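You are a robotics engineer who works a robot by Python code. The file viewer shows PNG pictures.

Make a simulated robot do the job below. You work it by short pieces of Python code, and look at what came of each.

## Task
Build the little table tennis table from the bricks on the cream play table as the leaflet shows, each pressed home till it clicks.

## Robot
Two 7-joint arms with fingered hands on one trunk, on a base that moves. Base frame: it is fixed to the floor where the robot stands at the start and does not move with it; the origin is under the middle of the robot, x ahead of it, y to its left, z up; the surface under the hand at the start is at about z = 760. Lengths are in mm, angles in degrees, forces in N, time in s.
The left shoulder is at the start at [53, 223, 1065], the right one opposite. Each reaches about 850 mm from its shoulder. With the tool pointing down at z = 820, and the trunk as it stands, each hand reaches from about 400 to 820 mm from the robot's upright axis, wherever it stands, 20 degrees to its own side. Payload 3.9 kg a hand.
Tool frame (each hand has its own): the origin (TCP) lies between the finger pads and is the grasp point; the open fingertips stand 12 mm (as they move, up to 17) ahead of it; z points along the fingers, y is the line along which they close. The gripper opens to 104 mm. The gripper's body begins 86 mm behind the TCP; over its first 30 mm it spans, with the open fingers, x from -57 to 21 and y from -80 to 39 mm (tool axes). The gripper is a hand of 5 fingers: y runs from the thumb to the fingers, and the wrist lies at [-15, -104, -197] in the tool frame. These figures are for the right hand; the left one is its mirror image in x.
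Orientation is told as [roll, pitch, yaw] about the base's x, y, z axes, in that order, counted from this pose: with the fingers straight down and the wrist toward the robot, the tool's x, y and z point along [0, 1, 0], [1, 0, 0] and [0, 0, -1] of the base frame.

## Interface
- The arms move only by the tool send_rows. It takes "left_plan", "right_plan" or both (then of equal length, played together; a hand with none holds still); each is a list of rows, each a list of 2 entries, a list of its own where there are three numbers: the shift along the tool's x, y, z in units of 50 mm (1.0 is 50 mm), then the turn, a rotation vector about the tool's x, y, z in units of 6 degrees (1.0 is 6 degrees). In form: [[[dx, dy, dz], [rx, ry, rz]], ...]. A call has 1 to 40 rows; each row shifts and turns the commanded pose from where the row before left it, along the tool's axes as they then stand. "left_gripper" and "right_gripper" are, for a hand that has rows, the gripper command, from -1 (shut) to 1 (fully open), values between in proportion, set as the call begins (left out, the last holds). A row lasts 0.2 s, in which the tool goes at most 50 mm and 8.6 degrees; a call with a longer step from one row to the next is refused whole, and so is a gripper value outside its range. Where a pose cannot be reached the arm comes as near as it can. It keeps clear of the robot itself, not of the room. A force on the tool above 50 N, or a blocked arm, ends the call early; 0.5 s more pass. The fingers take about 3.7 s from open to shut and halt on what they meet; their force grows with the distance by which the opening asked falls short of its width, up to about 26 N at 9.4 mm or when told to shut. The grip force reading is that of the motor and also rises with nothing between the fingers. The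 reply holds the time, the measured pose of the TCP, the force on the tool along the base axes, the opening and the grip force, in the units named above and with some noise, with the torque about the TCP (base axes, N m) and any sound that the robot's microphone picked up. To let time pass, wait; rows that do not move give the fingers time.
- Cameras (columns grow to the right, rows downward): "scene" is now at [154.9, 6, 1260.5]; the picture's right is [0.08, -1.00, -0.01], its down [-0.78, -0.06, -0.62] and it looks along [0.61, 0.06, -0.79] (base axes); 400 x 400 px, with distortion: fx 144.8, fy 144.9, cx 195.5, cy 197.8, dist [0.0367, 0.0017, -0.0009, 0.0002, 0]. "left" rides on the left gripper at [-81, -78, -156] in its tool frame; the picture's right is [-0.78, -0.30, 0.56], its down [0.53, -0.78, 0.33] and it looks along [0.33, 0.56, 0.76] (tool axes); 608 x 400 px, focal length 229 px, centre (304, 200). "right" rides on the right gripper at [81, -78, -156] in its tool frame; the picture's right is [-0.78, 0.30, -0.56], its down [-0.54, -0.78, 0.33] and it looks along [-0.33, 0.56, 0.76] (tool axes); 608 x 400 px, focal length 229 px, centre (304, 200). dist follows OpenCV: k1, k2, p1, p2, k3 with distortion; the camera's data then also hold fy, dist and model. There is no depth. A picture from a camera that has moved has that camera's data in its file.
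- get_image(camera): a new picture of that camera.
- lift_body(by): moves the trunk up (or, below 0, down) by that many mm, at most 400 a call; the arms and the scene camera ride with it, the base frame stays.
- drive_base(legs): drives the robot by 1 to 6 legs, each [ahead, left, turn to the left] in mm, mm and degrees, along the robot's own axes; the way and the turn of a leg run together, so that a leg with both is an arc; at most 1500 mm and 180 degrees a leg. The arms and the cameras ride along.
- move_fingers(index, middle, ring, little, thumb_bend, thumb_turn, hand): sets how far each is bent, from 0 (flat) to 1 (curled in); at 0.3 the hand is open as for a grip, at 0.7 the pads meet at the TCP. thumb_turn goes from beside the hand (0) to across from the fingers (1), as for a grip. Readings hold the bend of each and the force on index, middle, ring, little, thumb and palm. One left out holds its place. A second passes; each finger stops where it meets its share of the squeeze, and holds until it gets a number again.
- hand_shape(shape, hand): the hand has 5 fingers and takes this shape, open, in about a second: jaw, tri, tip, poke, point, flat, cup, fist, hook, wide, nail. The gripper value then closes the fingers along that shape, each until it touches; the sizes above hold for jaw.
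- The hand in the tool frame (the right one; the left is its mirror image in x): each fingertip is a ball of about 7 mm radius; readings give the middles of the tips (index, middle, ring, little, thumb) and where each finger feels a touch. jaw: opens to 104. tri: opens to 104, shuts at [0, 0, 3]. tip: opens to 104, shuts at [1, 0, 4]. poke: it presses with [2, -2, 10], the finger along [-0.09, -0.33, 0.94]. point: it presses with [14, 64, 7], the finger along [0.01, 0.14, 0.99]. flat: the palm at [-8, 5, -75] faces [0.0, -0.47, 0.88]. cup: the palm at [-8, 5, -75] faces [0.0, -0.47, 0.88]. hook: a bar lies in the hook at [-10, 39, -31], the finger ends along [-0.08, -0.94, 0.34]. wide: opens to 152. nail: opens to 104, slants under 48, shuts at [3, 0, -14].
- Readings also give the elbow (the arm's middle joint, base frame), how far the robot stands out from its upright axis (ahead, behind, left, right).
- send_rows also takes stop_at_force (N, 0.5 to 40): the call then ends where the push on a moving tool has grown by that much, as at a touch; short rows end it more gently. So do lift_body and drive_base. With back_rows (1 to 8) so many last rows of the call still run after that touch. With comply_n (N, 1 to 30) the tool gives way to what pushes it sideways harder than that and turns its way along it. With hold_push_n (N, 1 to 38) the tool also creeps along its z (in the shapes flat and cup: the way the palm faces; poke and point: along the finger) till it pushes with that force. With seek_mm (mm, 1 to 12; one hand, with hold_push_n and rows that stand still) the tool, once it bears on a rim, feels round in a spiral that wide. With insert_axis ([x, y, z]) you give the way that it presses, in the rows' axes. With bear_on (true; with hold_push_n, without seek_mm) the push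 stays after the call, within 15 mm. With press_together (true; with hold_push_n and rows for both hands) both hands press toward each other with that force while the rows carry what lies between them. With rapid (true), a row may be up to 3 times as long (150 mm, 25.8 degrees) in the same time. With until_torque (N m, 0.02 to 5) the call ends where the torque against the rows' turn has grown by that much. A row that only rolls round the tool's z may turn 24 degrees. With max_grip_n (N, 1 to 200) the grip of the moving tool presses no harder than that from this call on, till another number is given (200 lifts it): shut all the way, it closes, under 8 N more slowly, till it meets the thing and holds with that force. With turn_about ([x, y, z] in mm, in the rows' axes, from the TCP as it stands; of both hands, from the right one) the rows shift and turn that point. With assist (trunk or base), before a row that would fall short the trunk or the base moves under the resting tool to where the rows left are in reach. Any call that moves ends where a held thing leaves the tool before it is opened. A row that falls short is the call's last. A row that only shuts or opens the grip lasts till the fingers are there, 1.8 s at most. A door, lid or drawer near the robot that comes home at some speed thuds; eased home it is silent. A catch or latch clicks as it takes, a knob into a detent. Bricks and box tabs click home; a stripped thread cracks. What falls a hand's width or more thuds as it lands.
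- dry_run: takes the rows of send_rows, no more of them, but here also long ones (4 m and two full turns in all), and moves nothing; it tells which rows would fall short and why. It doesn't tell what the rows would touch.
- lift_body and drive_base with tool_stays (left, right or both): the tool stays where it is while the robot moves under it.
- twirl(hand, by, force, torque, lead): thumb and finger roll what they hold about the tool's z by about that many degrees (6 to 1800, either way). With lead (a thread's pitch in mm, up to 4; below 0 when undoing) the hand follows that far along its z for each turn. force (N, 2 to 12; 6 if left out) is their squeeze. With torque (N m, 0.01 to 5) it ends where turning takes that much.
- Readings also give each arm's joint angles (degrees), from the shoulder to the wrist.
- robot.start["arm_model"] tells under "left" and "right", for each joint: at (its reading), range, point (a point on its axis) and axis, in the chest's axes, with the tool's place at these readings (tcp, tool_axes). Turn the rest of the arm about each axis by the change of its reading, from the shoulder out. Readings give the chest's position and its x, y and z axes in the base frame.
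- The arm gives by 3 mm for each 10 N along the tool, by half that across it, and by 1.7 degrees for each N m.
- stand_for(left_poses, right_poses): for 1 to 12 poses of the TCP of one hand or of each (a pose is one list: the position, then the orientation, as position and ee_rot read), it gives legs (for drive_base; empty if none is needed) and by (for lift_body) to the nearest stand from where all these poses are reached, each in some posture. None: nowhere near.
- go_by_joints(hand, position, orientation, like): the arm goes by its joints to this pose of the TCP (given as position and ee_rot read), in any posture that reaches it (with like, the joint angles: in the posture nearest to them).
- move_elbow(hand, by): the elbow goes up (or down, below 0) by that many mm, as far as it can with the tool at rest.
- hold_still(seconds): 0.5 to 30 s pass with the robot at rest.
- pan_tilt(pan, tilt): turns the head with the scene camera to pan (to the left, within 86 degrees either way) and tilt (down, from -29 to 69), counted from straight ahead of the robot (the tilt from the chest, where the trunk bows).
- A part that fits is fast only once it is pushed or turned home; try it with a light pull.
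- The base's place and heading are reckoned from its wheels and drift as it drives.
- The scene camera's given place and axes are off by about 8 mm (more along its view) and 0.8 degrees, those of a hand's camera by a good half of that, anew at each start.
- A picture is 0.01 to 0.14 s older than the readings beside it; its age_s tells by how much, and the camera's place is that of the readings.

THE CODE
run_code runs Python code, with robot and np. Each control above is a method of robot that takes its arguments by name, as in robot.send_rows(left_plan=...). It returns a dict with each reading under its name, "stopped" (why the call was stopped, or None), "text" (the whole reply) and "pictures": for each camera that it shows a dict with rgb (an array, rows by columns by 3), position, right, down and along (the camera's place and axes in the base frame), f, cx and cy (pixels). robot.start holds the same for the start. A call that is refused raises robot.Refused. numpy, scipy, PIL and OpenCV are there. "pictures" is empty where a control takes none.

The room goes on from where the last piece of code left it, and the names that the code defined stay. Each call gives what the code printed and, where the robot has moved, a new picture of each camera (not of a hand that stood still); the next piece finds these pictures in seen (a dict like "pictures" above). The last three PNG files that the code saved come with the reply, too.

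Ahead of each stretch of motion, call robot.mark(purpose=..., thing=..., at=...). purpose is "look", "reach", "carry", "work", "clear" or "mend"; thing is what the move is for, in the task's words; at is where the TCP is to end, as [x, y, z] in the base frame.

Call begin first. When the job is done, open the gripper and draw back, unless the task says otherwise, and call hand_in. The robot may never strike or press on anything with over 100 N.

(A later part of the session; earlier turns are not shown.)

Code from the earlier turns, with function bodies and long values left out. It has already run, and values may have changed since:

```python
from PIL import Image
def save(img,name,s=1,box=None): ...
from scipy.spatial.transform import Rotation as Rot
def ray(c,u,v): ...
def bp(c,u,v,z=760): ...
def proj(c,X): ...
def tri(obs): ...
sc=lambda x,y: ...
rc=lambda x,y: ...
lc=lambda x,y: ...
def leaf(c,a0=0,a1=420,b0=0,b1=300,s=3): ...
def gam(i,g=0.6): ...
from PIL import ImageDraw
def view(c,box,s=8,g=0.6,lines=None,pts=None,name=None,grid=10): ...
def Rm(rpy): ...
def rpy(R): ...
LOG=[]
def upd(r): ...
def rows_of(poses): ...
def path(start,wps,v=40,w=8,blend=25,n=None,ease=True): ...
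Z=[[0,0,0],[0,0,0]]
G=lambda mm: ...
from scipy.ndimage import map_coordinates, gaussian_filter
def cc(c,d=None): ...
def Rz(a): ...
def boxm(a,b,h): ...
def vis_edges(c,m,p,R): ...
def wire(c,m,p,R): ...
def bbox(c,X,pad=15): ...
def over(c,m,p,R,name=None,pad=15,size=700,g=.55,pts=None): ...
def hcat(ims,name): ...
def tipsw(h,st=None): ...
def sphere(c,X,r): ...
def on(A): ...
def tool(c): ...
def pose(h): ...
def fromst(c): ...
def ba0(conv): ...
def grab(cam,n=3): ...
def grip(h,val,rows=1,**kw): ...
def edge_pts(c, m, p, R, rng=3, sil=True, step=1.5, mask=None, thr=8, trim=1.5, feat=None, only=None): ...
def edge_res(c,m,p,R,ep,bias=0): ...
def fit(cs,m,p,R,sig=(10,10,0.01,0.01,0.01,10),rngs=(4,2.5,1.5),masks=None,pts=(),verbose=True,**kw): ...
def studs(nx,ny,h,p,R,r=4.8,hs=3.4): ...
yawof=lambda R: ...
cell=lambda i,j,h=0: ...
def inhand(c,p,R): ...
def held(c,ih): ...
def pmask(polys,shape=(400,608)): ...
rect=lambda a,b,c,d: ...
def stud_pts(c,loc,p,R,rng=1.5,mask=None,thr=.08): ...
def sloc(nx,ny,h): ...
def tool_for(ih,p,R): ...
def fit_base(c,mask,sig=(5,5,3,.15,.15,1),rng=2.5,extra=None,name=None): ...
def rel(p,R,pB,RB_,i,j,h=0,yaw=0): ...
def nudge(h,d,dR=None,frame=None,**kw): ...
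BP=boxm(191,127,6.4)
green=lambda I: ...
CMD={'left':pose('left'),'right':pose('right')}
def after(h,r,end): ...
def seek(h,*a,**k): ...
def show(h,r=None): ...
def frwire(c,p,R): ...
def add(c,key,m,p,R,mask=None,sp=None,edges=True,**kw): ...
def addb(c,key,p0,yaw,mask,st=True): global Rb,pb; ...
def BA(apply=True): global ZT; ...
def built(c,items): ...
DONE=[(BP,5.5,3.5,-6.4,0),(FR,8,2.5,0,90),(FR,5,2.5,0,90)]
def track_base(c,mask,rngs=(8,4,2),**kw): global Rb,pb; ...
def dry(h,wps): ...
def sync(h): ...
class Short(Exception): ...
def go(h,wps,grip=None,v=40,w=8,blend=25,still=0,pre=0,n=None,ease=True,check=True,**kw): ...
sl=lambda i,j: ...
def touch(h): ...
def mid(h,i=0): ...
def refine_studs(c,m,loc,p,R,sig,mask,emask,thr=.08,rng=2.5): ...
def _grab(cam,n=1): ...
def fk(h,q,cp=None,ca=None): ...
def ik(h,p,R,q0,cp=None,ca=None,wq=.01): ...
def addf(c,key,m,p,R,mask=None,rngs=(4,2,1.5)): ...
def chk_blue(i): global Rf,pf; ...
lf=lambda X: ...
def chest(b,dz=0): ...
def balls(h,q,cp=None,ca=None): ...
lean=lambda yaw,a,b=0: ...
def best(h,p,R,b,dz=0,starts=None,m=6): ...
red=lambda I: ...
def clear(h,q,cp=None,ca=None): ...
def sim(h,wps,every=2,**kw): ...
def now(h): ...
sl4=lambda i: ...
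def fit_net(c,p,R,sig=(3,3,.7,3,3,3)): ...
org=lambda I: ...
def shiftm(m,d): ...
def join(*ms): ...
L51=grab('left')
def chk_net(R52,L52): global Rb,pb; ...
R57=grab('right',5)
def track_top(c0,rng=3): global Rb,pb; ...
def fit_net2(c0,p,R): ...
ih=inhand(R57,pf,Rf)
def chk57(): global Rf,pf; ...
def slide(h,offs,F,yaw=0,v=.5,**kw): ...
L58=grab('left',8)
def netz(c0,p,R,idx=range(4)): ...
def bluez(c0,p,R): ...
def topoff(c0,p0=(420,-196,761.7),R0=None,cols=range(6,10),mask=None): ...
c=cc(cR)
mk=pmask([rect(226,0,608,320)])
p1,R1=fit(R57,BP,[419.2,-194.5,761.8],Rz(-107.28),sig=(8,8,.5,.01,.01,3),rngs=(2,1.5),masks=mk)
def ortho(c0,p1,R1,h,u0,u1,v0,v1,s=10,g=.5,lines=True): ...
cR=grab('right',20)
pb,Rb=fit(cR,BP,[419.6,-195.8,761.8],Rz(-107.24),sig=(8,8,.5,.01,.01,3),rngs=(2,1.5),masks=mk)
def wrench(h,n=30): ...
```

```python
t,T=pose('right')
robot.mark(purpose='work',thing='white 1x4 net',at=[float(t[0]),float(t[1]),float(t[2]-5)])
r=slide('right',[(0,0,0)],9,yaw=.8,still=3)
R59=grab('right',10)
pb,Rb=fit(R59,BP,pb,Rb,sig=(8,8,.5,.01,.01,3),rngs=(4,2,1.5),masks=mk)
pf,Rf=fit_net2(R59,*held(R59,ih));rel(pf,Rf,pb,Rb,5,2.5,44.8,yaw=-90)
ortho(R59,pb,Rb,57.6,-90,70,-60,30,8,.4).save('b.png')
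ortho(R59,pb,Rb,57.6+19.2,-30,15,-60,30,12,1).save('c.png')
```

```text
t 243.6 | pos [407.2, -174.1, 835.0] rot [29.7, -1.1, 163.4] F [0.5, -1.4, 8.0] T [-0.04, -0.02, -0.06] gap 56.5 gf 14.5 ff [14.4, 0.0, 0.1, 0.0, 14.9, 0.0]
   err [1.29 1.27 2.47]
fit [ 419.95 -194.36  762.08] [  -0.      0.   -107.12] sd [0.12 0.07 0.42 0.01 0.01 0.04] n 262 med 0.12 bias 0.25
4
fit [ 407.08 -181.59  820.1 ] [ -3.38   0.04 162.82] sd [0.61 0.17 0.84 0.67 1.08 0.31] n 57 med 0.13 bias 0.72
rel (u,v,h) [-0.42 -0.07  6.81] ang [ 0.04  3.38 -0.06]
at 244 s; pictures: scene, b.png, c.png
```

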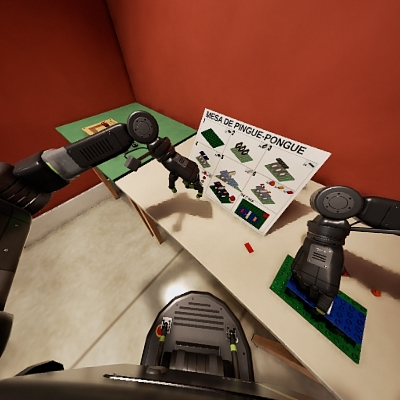

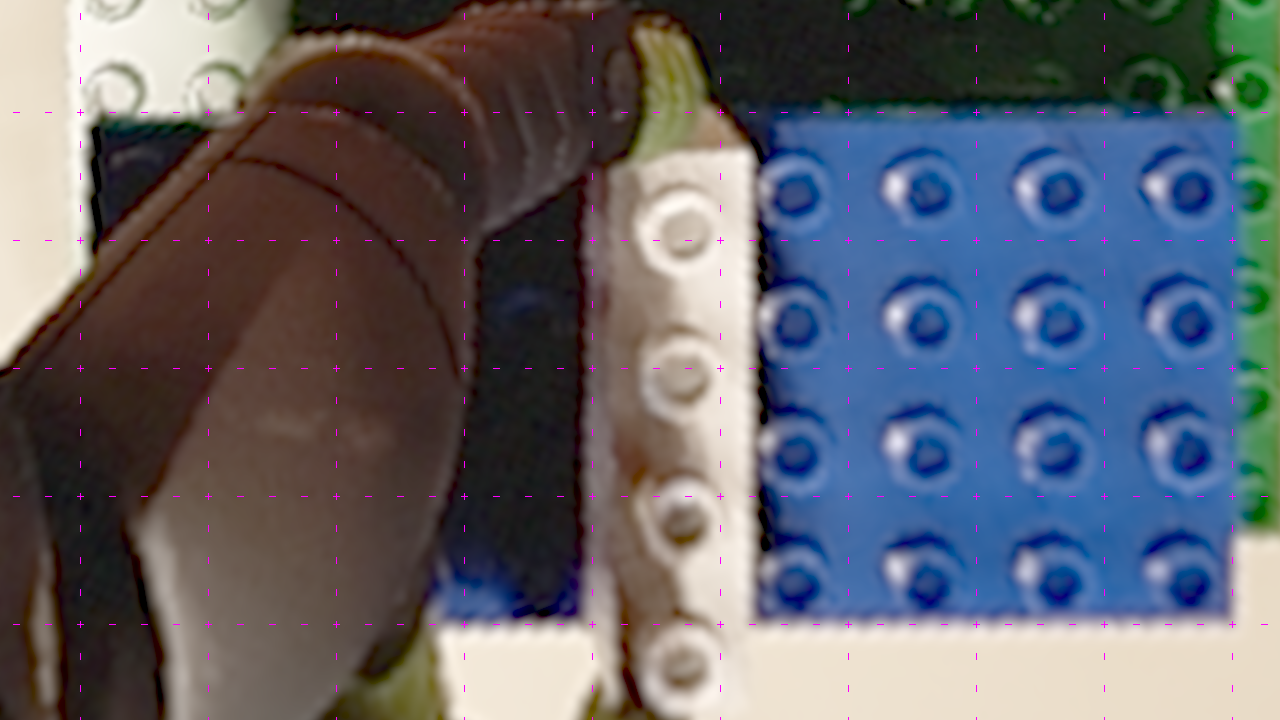

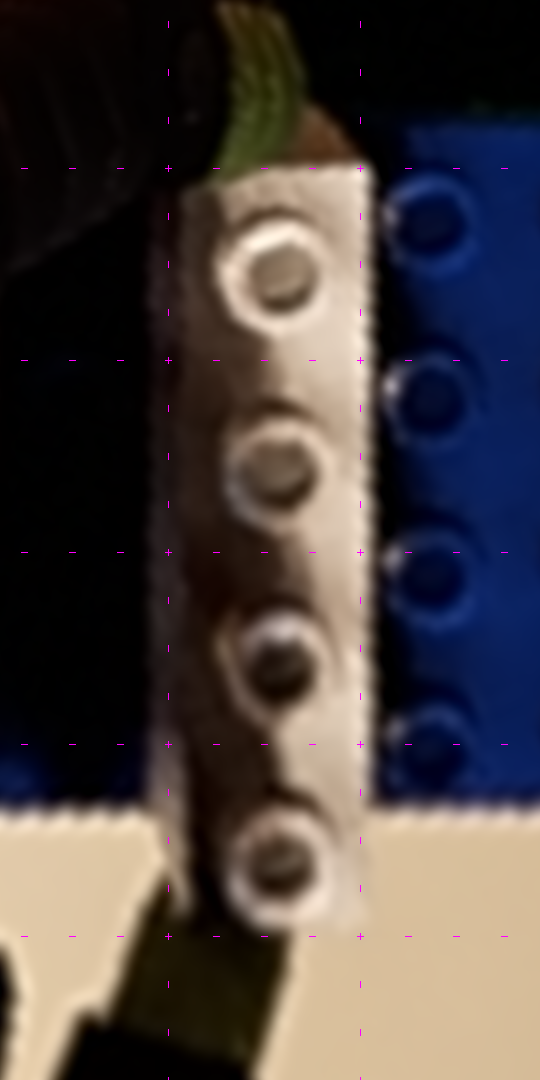

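```python
sync('right');tc,Tc=CMD['right'];t,T=pose('right')
A=pf+Rb@np.array([-8,32,.4])+(tc-t)
def wig(pitch,roll,yaw,dz=0):
    Q=Rb@Rot.from_euler('yxz',[roll,pitch,yaw],degrees=True).as_matrix()@Rb.T
    return (A+Q@(tc-A)+[0,0,dz],Q@Tc)
wps=[wig(-1.9,5.3,0,1.2),wig(-1.3,5.3,1.5,1.2),wig(0,4.5,2.5,1.2),wig(3,1,2.3,.8),wig(0,-3,1.0,-2.5)]
robot.mark(purpose='work',thing='white 1x4 net',at=[float(x) for x in wps[-1][0]])
r=go('right',wps,v=3,w=1.6,blend=.05,ease=False,still=2,hold_push_n=3,insert_axis=(Tc.T@[0,0,-1]).tolist())
def chk59():
    global pb,Rb,pf,Rf
    c0=grab('right',10)
    pb,Rb=fit(c0,BP,pb,Rb,sig=(8,8,.5,.01,.01,3),rngs=(6,4,2,1.5),masks=mk)
    pf,Rf=fit_net2(c0,*held(c0,ih));rel(pf,Rf,pb,Rb,5,2.5,44.8,yaw=-90)
    ortho(c0,pb,Rb,57.6,-90,70,-60,30,8,.4).save('b.png');return c0
R60=chk59()
```

```text
t 246.6 | pos [406.7, -174.4, 835.5] rot [32.9, -1.2, 164.4] F [-0.1, 1.0, 3.3] T [-0.05, -0.06, 0.01] gap 57.4 gf 14.7 ff [15.4, 0.0, 0.1, 0.1, 14.4, 0.1]
   >> heard: click
   err [0.65 0.84 1.11]
fit [ 419.51 -195.86  762.19] [  -0.      0.   -106.55] sd [0.13 0.07 0.42 0.01 0.01 0.04] n 265 med 0.11 bias 0.11
4
fit [ 406.62 -183.08  820.74] [  1.53  -0.22 164.16] sd [0.69 0.19 0.87 0.72 1.16 0.42] n 59 med 0.21 bias 0.62
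rel (u,v,h) [-0.58  0.    7.35] ang [-0.22 -1.53  0.72]
at 247 s; pictures: scene, right, b.png
```

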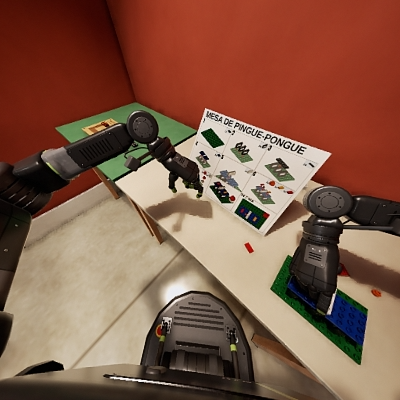

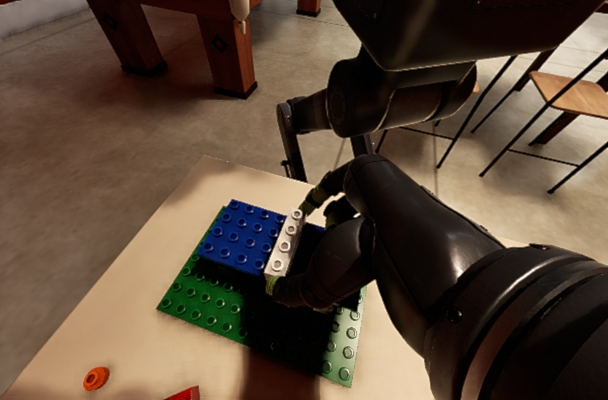

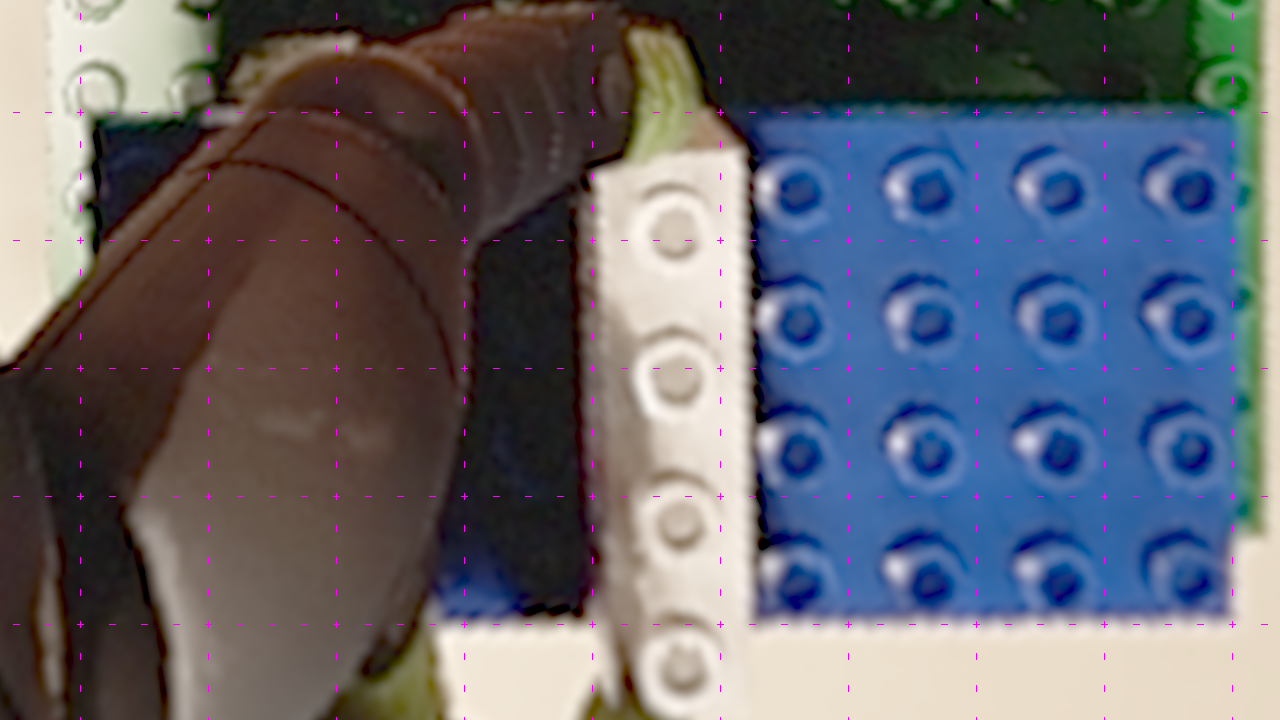

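```python
ih=inhand(R60,pf+Rb@np.array([.1,-.3,0]),Rf);zb=pf[2]-.2
def npose(th,uE,d,yaw=.15):
    R=Rb@Rz(yaw)@Rot.from_euler('y',th,degrees=True).as_matrix()@Rz(-90)
    E=cell(5,2.5)+Rb@np.array([8+uE,0,0]);E[2]=zb-d
    return tool_for(ih,E-R@np.array([0,7.8,0]),R)
wps=[npose(5,-1.2,-1.5),npose(14,-2,0),npose(14,-1.7,1.7),npose(12,3,1.7),npose(0,5.5,1.7),npose(0,5.7,3.6)]
for p,R in wps: print(p,rpy(R))
robot.mark(purpose='carry',thing='white 1x4 net',at=[float(x) for x in wps[-1][0]])
r=go('right',wps,v=2.2,w=4,blend=.3,ease=False,still=2)
R61=chk59()
```

```text
[ 406.65 -175.66  838.34] [ 26.37  -0.95 163.94]
[ 406.1  -177.51  838.91] [ 17.37  -0.89 164.09]
[ 406.02 -177.8   837.21] [ 17.37  -0.89 164.09]
[ 404.86 -181.7   836.79] [ 19.37  -0.9  164.06]
[ 405.12 -180.77  833.81] [ 31.37  -0.98 163.86]
[ 405.07 -180.96  831.91] [ 31.37  -0.98 163.86]
t 249.3 | pos [405.4, -178.8, 832.6] rot [31.3, -0.7, 163.8] F [-0.9, 1.2, 4.1] T [0.03, -0.05, 0.01] gap 57.5 gf 15.0 ff [14.8, 0.0, 0.1, 0.0, 14.6, 0.0]
   err [0.33 2.16 0.69]
fit [ 419.03 -197.71  762.11] [  -0.      0.   -105.81] sd [0.12 0.06 0.42 0.01 0.01 0.04] n 267 med 0.11 bias -0.05
4
fit [ 405.05 -187.41  817.7 ] [  3.53  -0.92 164.2 ] sd [0.71 0.2  0.88 0.74 1.21 0.29] n 70 med 0.26 bias 0.57
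rel (u,v,h) [ 1.9  -0.26  4.39] ang [-0.92 -3.53  0.07]
at 249 s; pictures: scene, right, b.png
```

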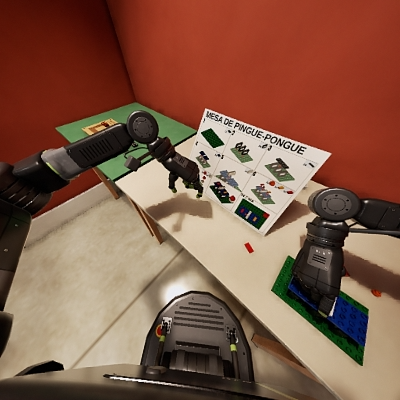

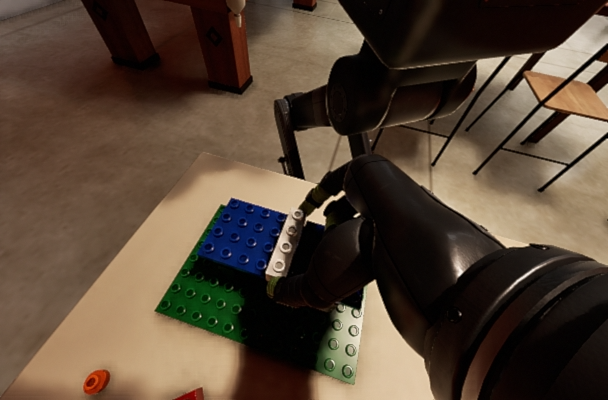

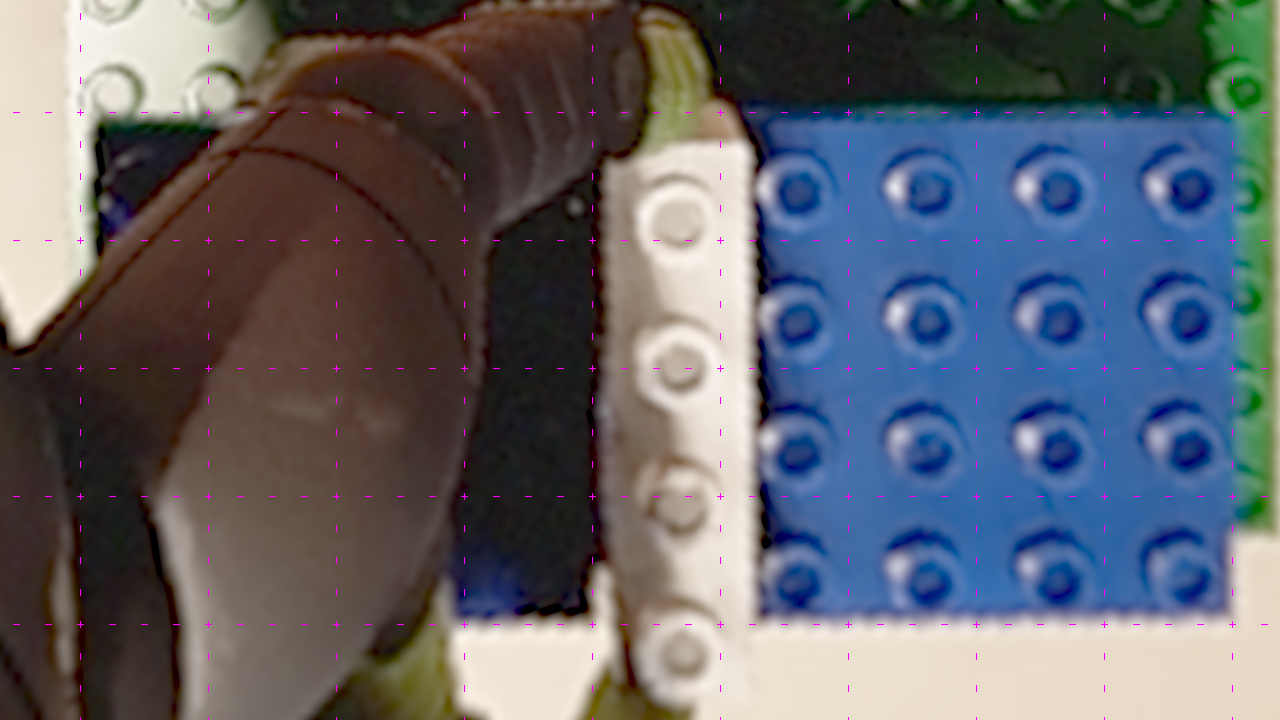

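```python
R61=grab('right',20)
hcat([ortho(R61,pb,Rb,51.2+3.4+19.2,-30,15,-60,30,11,1),ortho(R61,pb,Rb,51.2+3.4+22.6,-30,15,-60,30,11,1.4),ortho(R61,pb,Rb,61,0,32,-60,30,11,.5)],'a.png')
S61=grab('scene',10);view(S61,(300,280,350,330),18,g=.6,name='b.png')
for l in LOG:
    if 'click' in l['text'] or 'pop' in l['text']:
        print(l['time_s'],[x for x in l['text'].split('\n') if 'heard' in x or 'first touch' in x],l['right_position'],l['right_ft_force'])
```

```text
30.1 ['the left tool went since the first touch: [1.1, 0.7, -7.9]', 'heard: click'] [412.4, -291.3, 1006.9] [-1.4, -0.5, 0.8]
50.2 ['the left tool went since the first touch: [4.3, -2.7, -4.0]', 'heard: click'] [411.6, -293.7, 1006.3] [-0.4, 0.1, -0.6]
68.3 ['the left tool went since the first touch: [1.1, -0.4, -4.6]', 'heard: click'] [410.4, -291.7, 1006.1] [0.6, -0.8, 0.0]
128.0 ['heard: pop'] [410.6, -292.4, 1006.4] [0.0, -0.3, 0.5]
134.5 ['heard: click'] [408.2, -292.0, 1007.2] [0.1, -1.1, -0.4]
164.1 ['heard: click'] [397.8, -219.0, 818.2] [-2.3, -1.4, 25.2]
191.2 ['heard: click'] [423.0, -140.6, 814.9] [-2.4, -1.9, 30.1]
226.3 ['the right tool went since the first touch: [-0.2, 1.6, -14.0]', 'heard: click, pop, pop'] [411.8, -181.0, 812.0] [2.8, 0.4, 6.0]
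228.6 ['heard: pop, pop'] [411.4, -181.4, 812.7] [0.0, 0.6, 0.4]
246.6 ['heard: click'] [406.7, -174.4, 835.5] [-0.1, 1.0, 3.3]
at 249 s; pictures: a.png, b.png
```

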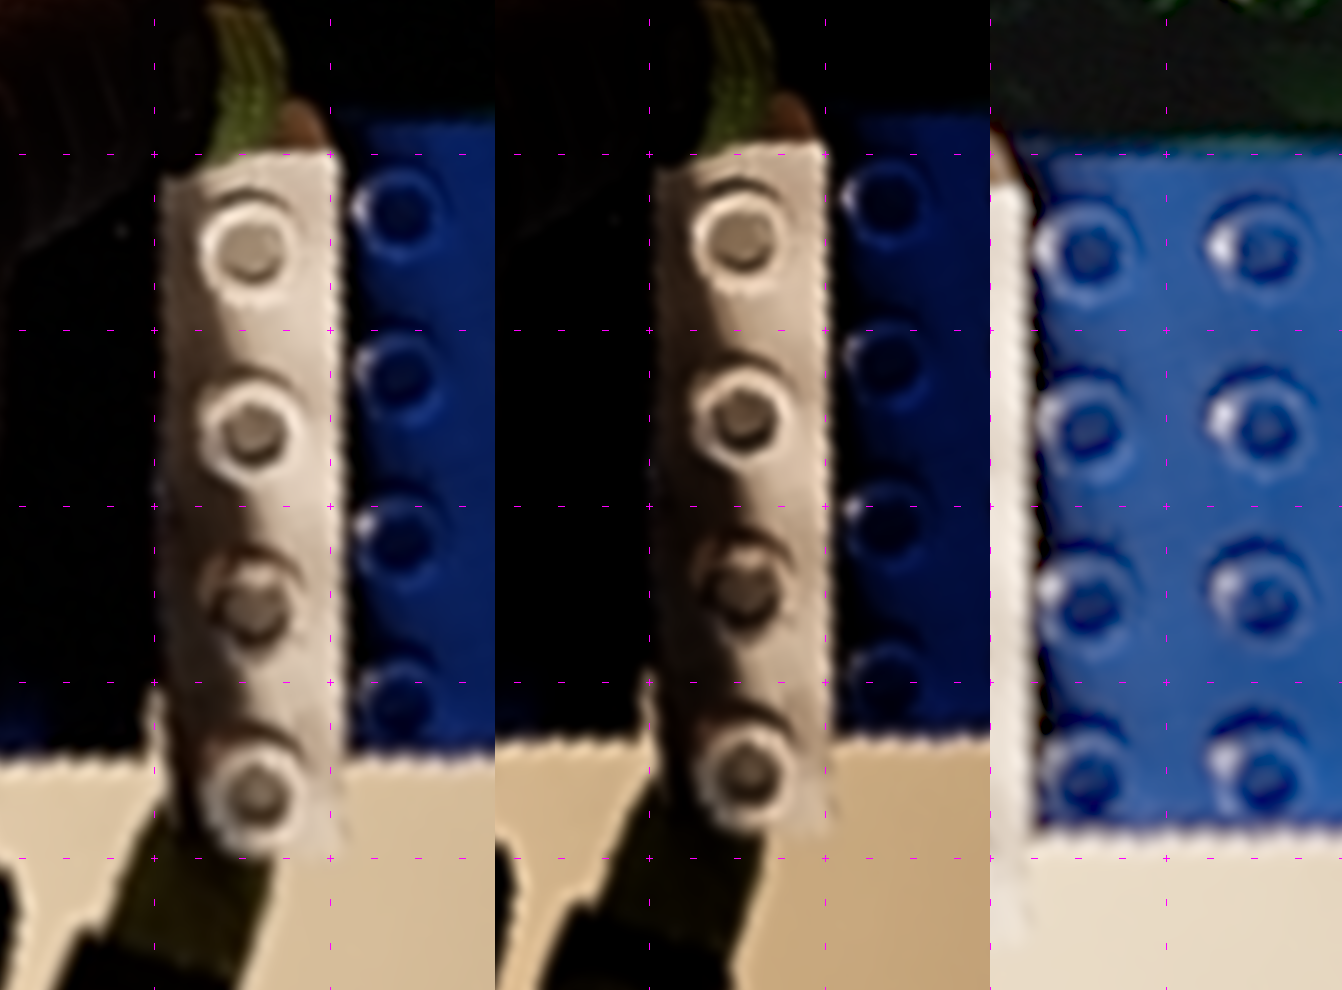

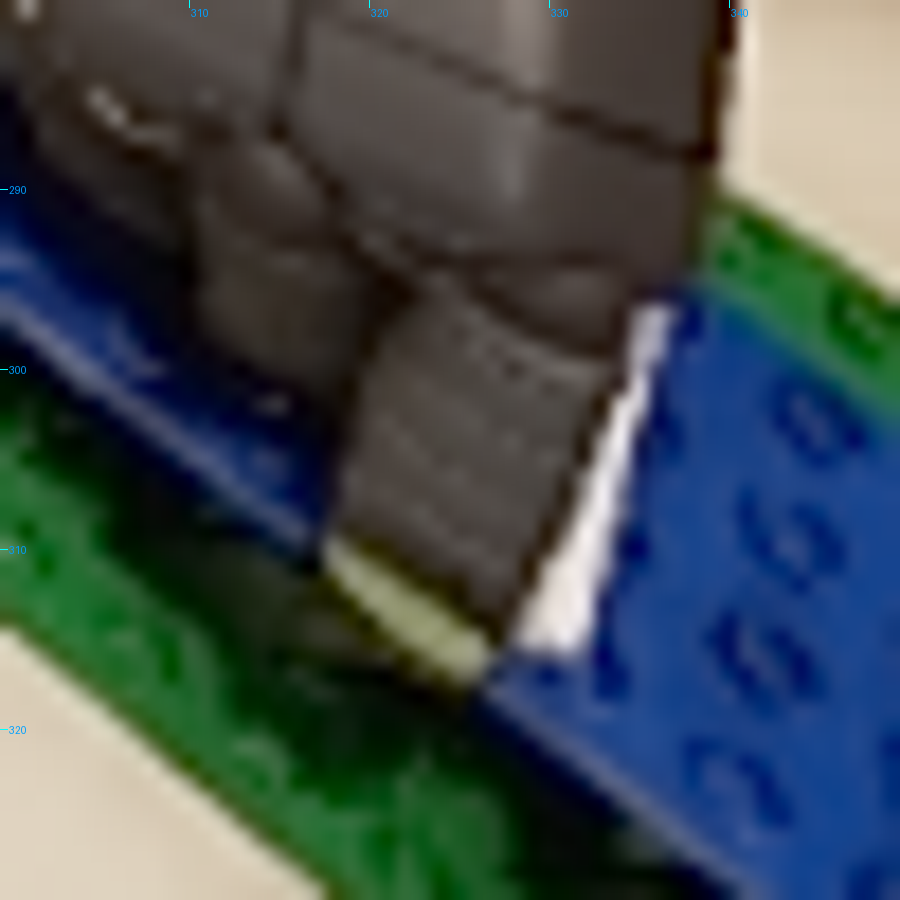

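```python
t,T=pose('right')
robot.mark(purpose='work',thing='white 1x4 net',at=[float(t[0]),float(t[1]),float(t[2]-3.4)])
r=seek('right',15,0,5)
R62=chk59()
hcat([ortho(R62,pb,Rb,51.2+3.4+22.6,-30,15,-60,30,11,1.4),ortho(R62,pb,Rb,51.2+22.6,-30,15,-60,30,11,1.4),ortho(R62,pb,Rb,61,0,32,-60,30,11,.5)],'a.png')
```

```text
t 250.5 | pos [405.3, -177.9, 830.6] rot [31.6, -0.6, 163.9] F [1.4, 2.0, 14.3] T [-0.08, -0.05, 0.03] gap 57.4 gf 15.2 ff [14.7, 0.0, 0.1, 0.0, 15.9, 0.0]
   tips [[0.3, 31.7, 3.5], [-8.4, -1.9, -59.6], [0.8, -40.4, 3.4]]
fit [ 418.9  -198.78  762.01] [  -0.      0.   -105.77] sd [0.12 0.06 0.41 0.01 0.01 0.04] n 266 med 0.11 bias -0.06
4
fit [ 404.64 -188.14  816.28] [  7.11  -0.32 163.73] sd [0.82 0.72 0.91 1.89 1.38 0.36] n 29 med 0.12 bias 0.75
rel (u,v,h) [ 1.64 -0.61  3.07] ang [-0.32 -7.11 -0.46]
at 251 s; pictures: scene, b.png, a.png
```

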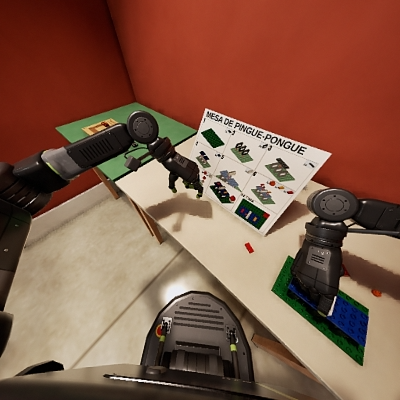

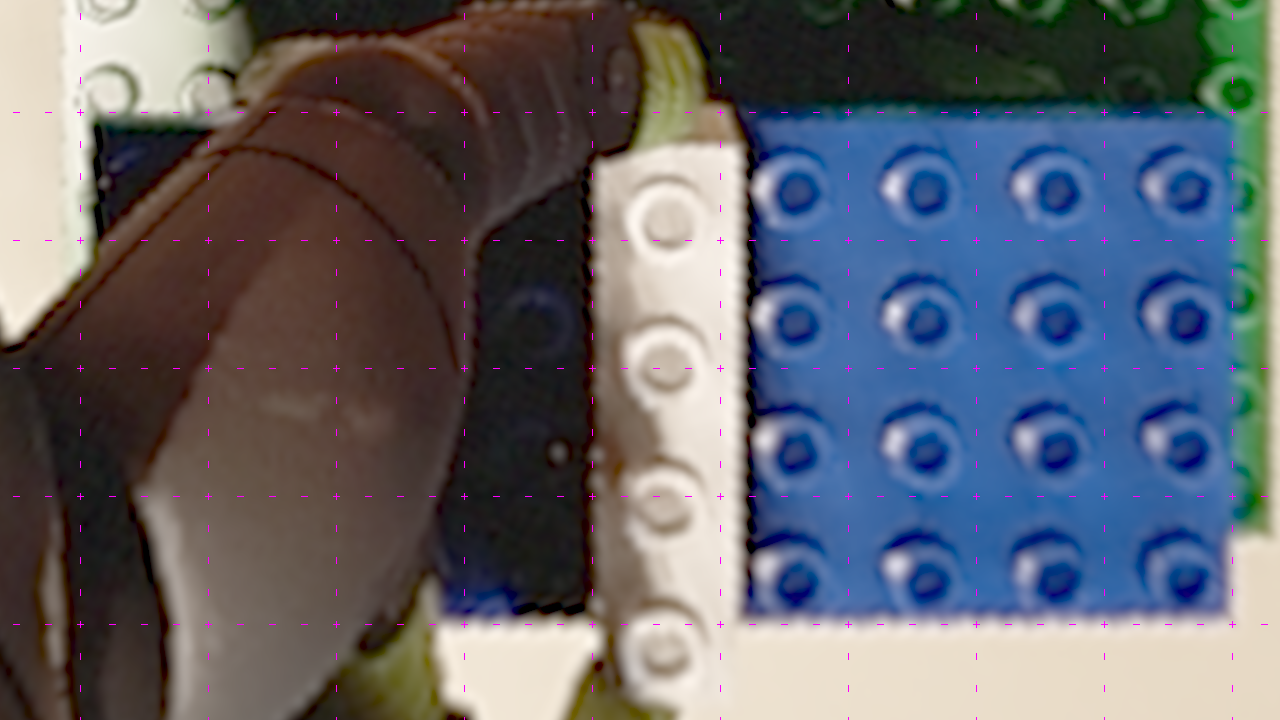

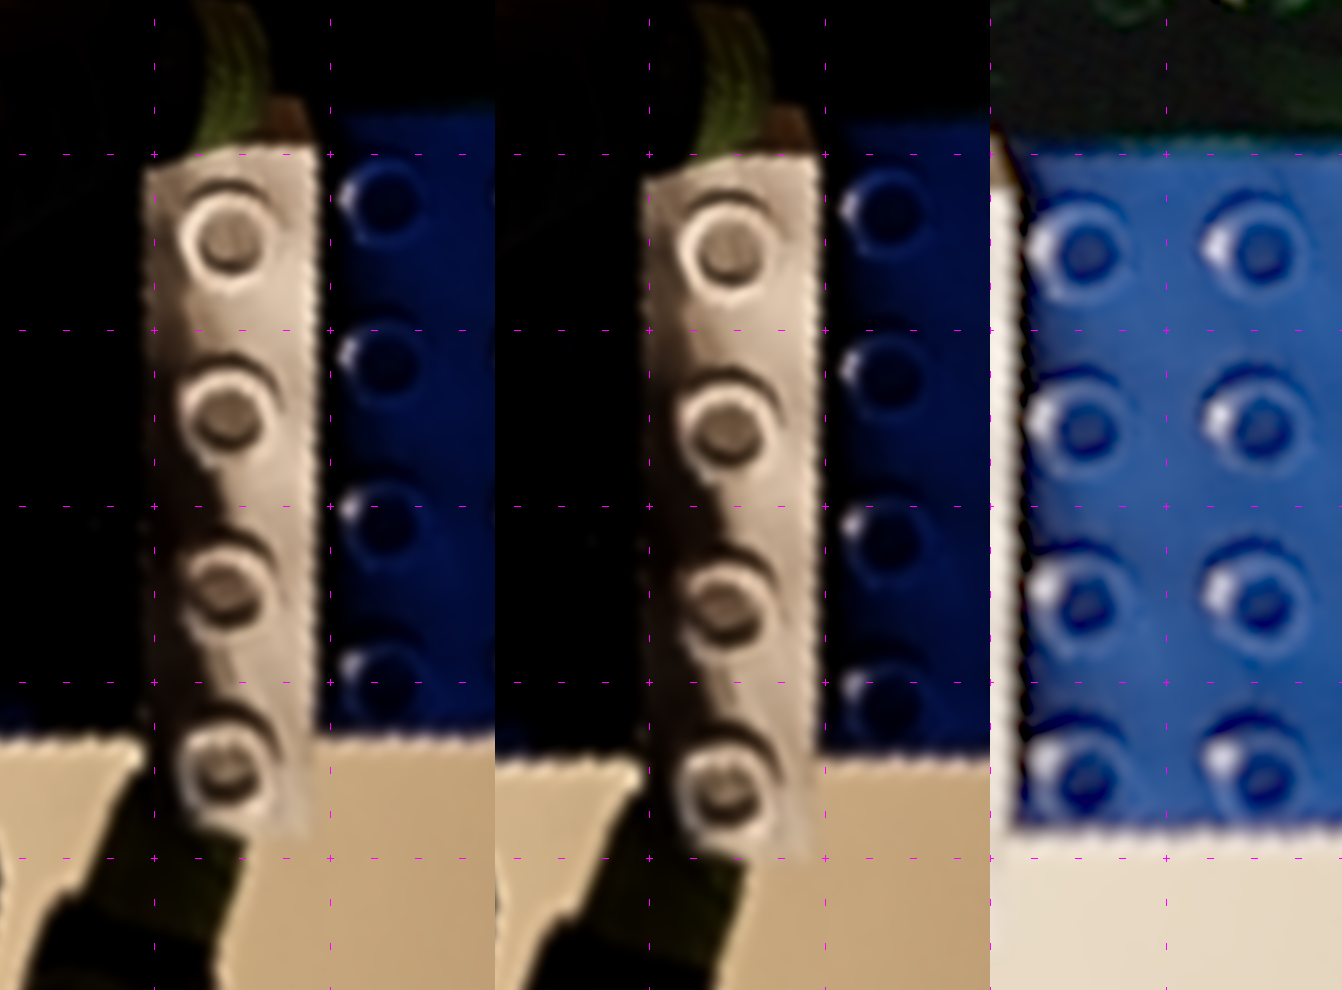

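```python
ims=[]
for k in ['cR','R59','R60','R61','R62']:
    c0=globals()[k];print(k,c0['st']['right_position'],c0['st']['right_fingertips'][0],c0['st']['right_fingertips'][4],c0['st'].get('right_touch'))
    p1,R1=fit(c0,BP,pb,Rb,sig=(8,8,.5,.01,.01,3),rngs=(8,6,4,2,1.5),masks=mk,verbose=False)
    p1,R1=fit(c0,BP,p1,R1,sig=(8,8,8,.01,.01,3),rngs=(2,1.5),masks=mk)
    sp=stud_pts(c0,[np.array([(i-5.5)*16,(j-3.5)*16,61.]) for i in range(6,10) for j in range(1,5)],p1,R1,rng=3,thr=.02)
    p2,R2=fit(c0,BP,p1,R1,sig=(10,10,10,.01,.01,3),rngs=(),pts=[(0,X,uv) for X,uv,s in sp])
    ims.append(view(c0,(255,195,320,295),6,g=.8))
hcat(ims[2:],'a.png');hcat(ims[:3],'b.png')
L62=grab('left',10)
hcat([view(L,(295,0,345,30),9,g=.7) for L in (L51,L58,L62)],'c.png')
```

```text
cR [406.6, -175.8, 835.0] [0.0, 33.1, 4.2] [0.7, -39.6, 3.3] [[-0.1, 28.4, 3.7], None, None, None, [0.8, -35.3, 2.6]]
fit [ 419.64 -195.79  761.86] [  -0.      0.   -107.22] sd [0.2  0.06 0.71 0.01 0.01 0.04] n 267 med 0.11 bias -0.01
fit [ 418.11 -196.35  762.05] [  -0.      0.   -107.19] sd [0.36 0.17 0.72 0.01 0.01 0.21] n 32 med 0.08 bias 0.00
R59 [407.2, -174.1, 835.0] [0.0, 33.1, 4.2] [0.7, -39.6, 3.3] [[0.0, 28.8, 4.9], None, None, None, [0.9, -35.4, 2.8]]
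fit [ 420.15 -194.35  762.8 ] [  -0.      0.   -107.11] sd [0.21 0.07 0.74 0.01 0.01 0.04] n 264 med 0.12 bias 0.00
fit [ 418.79 -194.78  763.02] [  -0.      0.   -107.11] sd [0.38 0.19 0.76 0.01 0.01 0.22] n 30 med 0.08 bias 0.00
R60 [406.7, -174.4, 835.5] [0.0, 33.1, 4.2] [0.7, -39.6, 3.3] [[0.3, 29.8, 4.3], None, None, None, [0.9, -34.8, 3.2]]
fit [ 419.59 -195.85  762.46] [  -0.      0.   -106.55] sd [0.22 0.07 0.75 0.01 0.01 0.04] n 266 med 0.11 bias 0.01
fit [ 418.76 -195.94  763.95] [  -0.      0.   -106.23] sd [0.38 0.22 0.75 0.01 0.01 0.23] n 30 med 0.08 bias 0.00
R61 [405.4, -178.8, 832.6] [0.0, 33.1, 4.2] [-0.1, -40.3, 3.6] [[0.1, 29.2, 4.4], None, None, None, [-0.2, -34.8, 2.7]]
fit [ 418.98 -197.71  761.87] [  -0.      0.   -105.83] sd [0.21 0.06 0.74 0.01 0.01 0.04] n 266 med 0.09 bias 0.03
fit [ 418.8 -197.7  764.7] [  -0.      0.   -105.81] sd [0.36 0.19 0.72 0.01 0.01 0.22] n 30 med 0.20 bias 0.00
R62 [405.3, -177.9, 830.6] [0.3, 31.7, 3.5] [0.8, -40.4, 3.4] [[1.1, 28.4, 3.8], None, None, None, [0.3, -35.4, 3.0]]
fit [ 418.84 -198.79  761.81] [  -0.      0.   -105.77] sd [0.2  0.06 0.7  0.01 0.01 0.04] n 267 med 0.11 bias 0.01
fit [ 417.8  -198.97  762.27] [  -0.      0.   -105.66] sd [0.35 0.19 0.69 0.01 0.01 0.21] n 32 med 0.10 bias 0.00
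at 251 s; pictures: a.png, b.png, c.png
```

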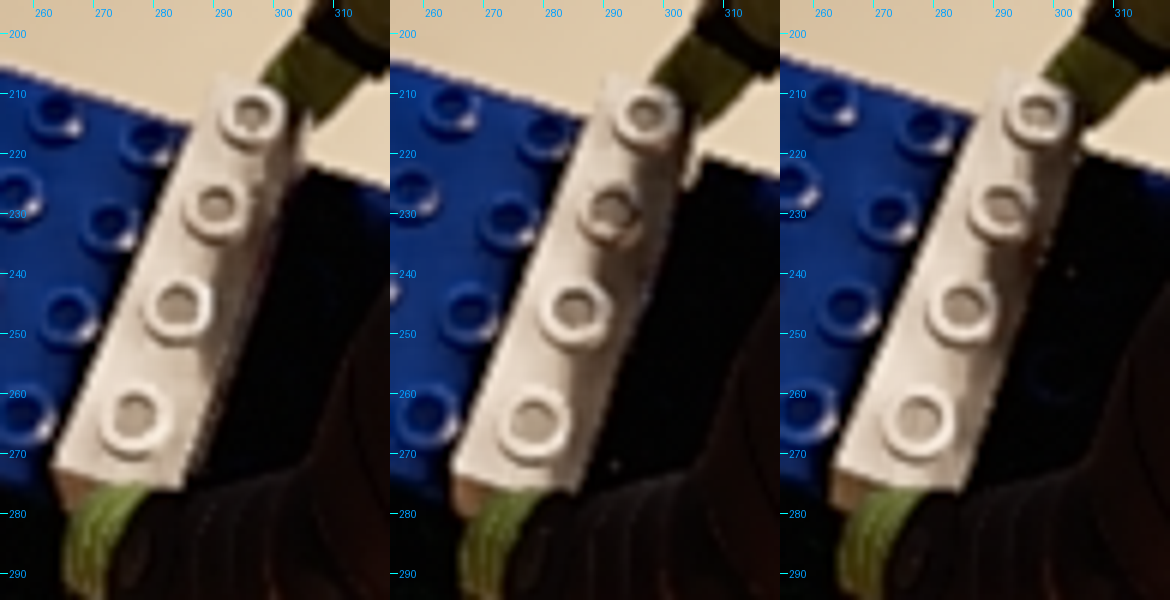

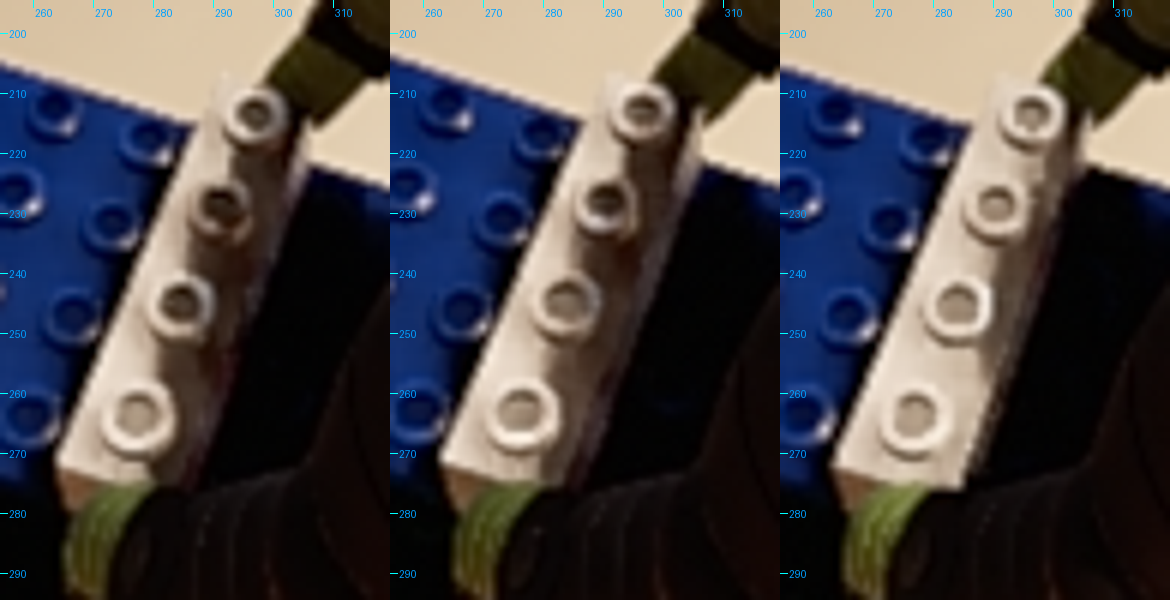

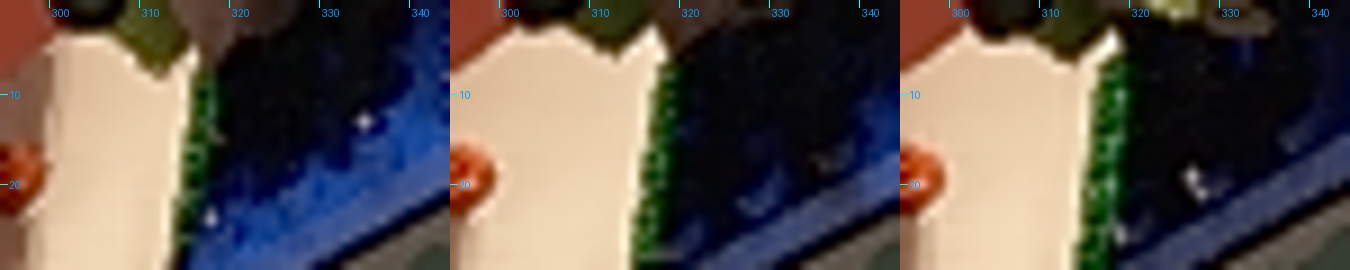

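```python
t,T=pose('right')
piv=pf+Rb@np.array([-5,0,0])
Q=Rb@Rot.from_euler('y',4,degrees=True).as_matrix()@Rb.T
p1=piv+Q@(t-piv)+[0,0,2.2]
robot.mark(purpose='clear',thing='white 1x4 net',at=[float(x) for x in p1+[0,0,25]])
r=go('right',[(p1,Q@T)],n=2,ease=False)
r=grip('right',G(71))
R63=chk59()
hcat([ortho(R63,pb,Rb,51.2+3.4+22.6,-30,15,-60,30,11,1.4),ortho(R63,pb,Rb,51.2+22.6,-30,15,-60,30,11,1.4),ortho(R63,pb,Rb,61,0,32,-60,30,11,.5)],'a.png')
```

```text
t 251.4 | pos [404.7, -179.5, 833.9] rot [27.6, -0.7, 164.1] F [-0.4, -0.7, 0.2] T [-0.02, -0.01, 0.0] gap 57.9 gf 15.0 ff [14.6, 0.0, 0.0, 0.0, 15.1, 0.0]
   err [-0.33 -0.63  0.78]
t 253.0 | pos [404.5, -179.6, 833.9] rot [27.6, -0.7, 163.9] F [0.3, 0.6, 0.0] T [-0.02, 0.02, 0.04] gap 71.9 gf 0.0 ff [0.1, 0.0, 0.0, 0.0, 0.0, 0.1]
   tips [[0.3, 41.3, 3.9], [-8.2, -4.2, -47.6], [-0.7, -44.0, 3.0]]
fit [ 418.06 -199.38  762.41] [  -0.      0.   -105.93] sd [0.12 0.07 0.41 0.01 0.01 0.04] n 267 med 0.09 bias 0.28
3
fit [ 405.12 -189.82  818.76] [  5.71   1.75 164.36] sd [0.82 1.18 0.93 3.16 1.45 0.3 ] n 35 med 0.10 bias 0.64
rel (u,v,h) [2.36 0.94 5.14] ang [ 1.76 -5.71  0.11]
at 253 s; pictures: scene, right, b.png, a.png
```

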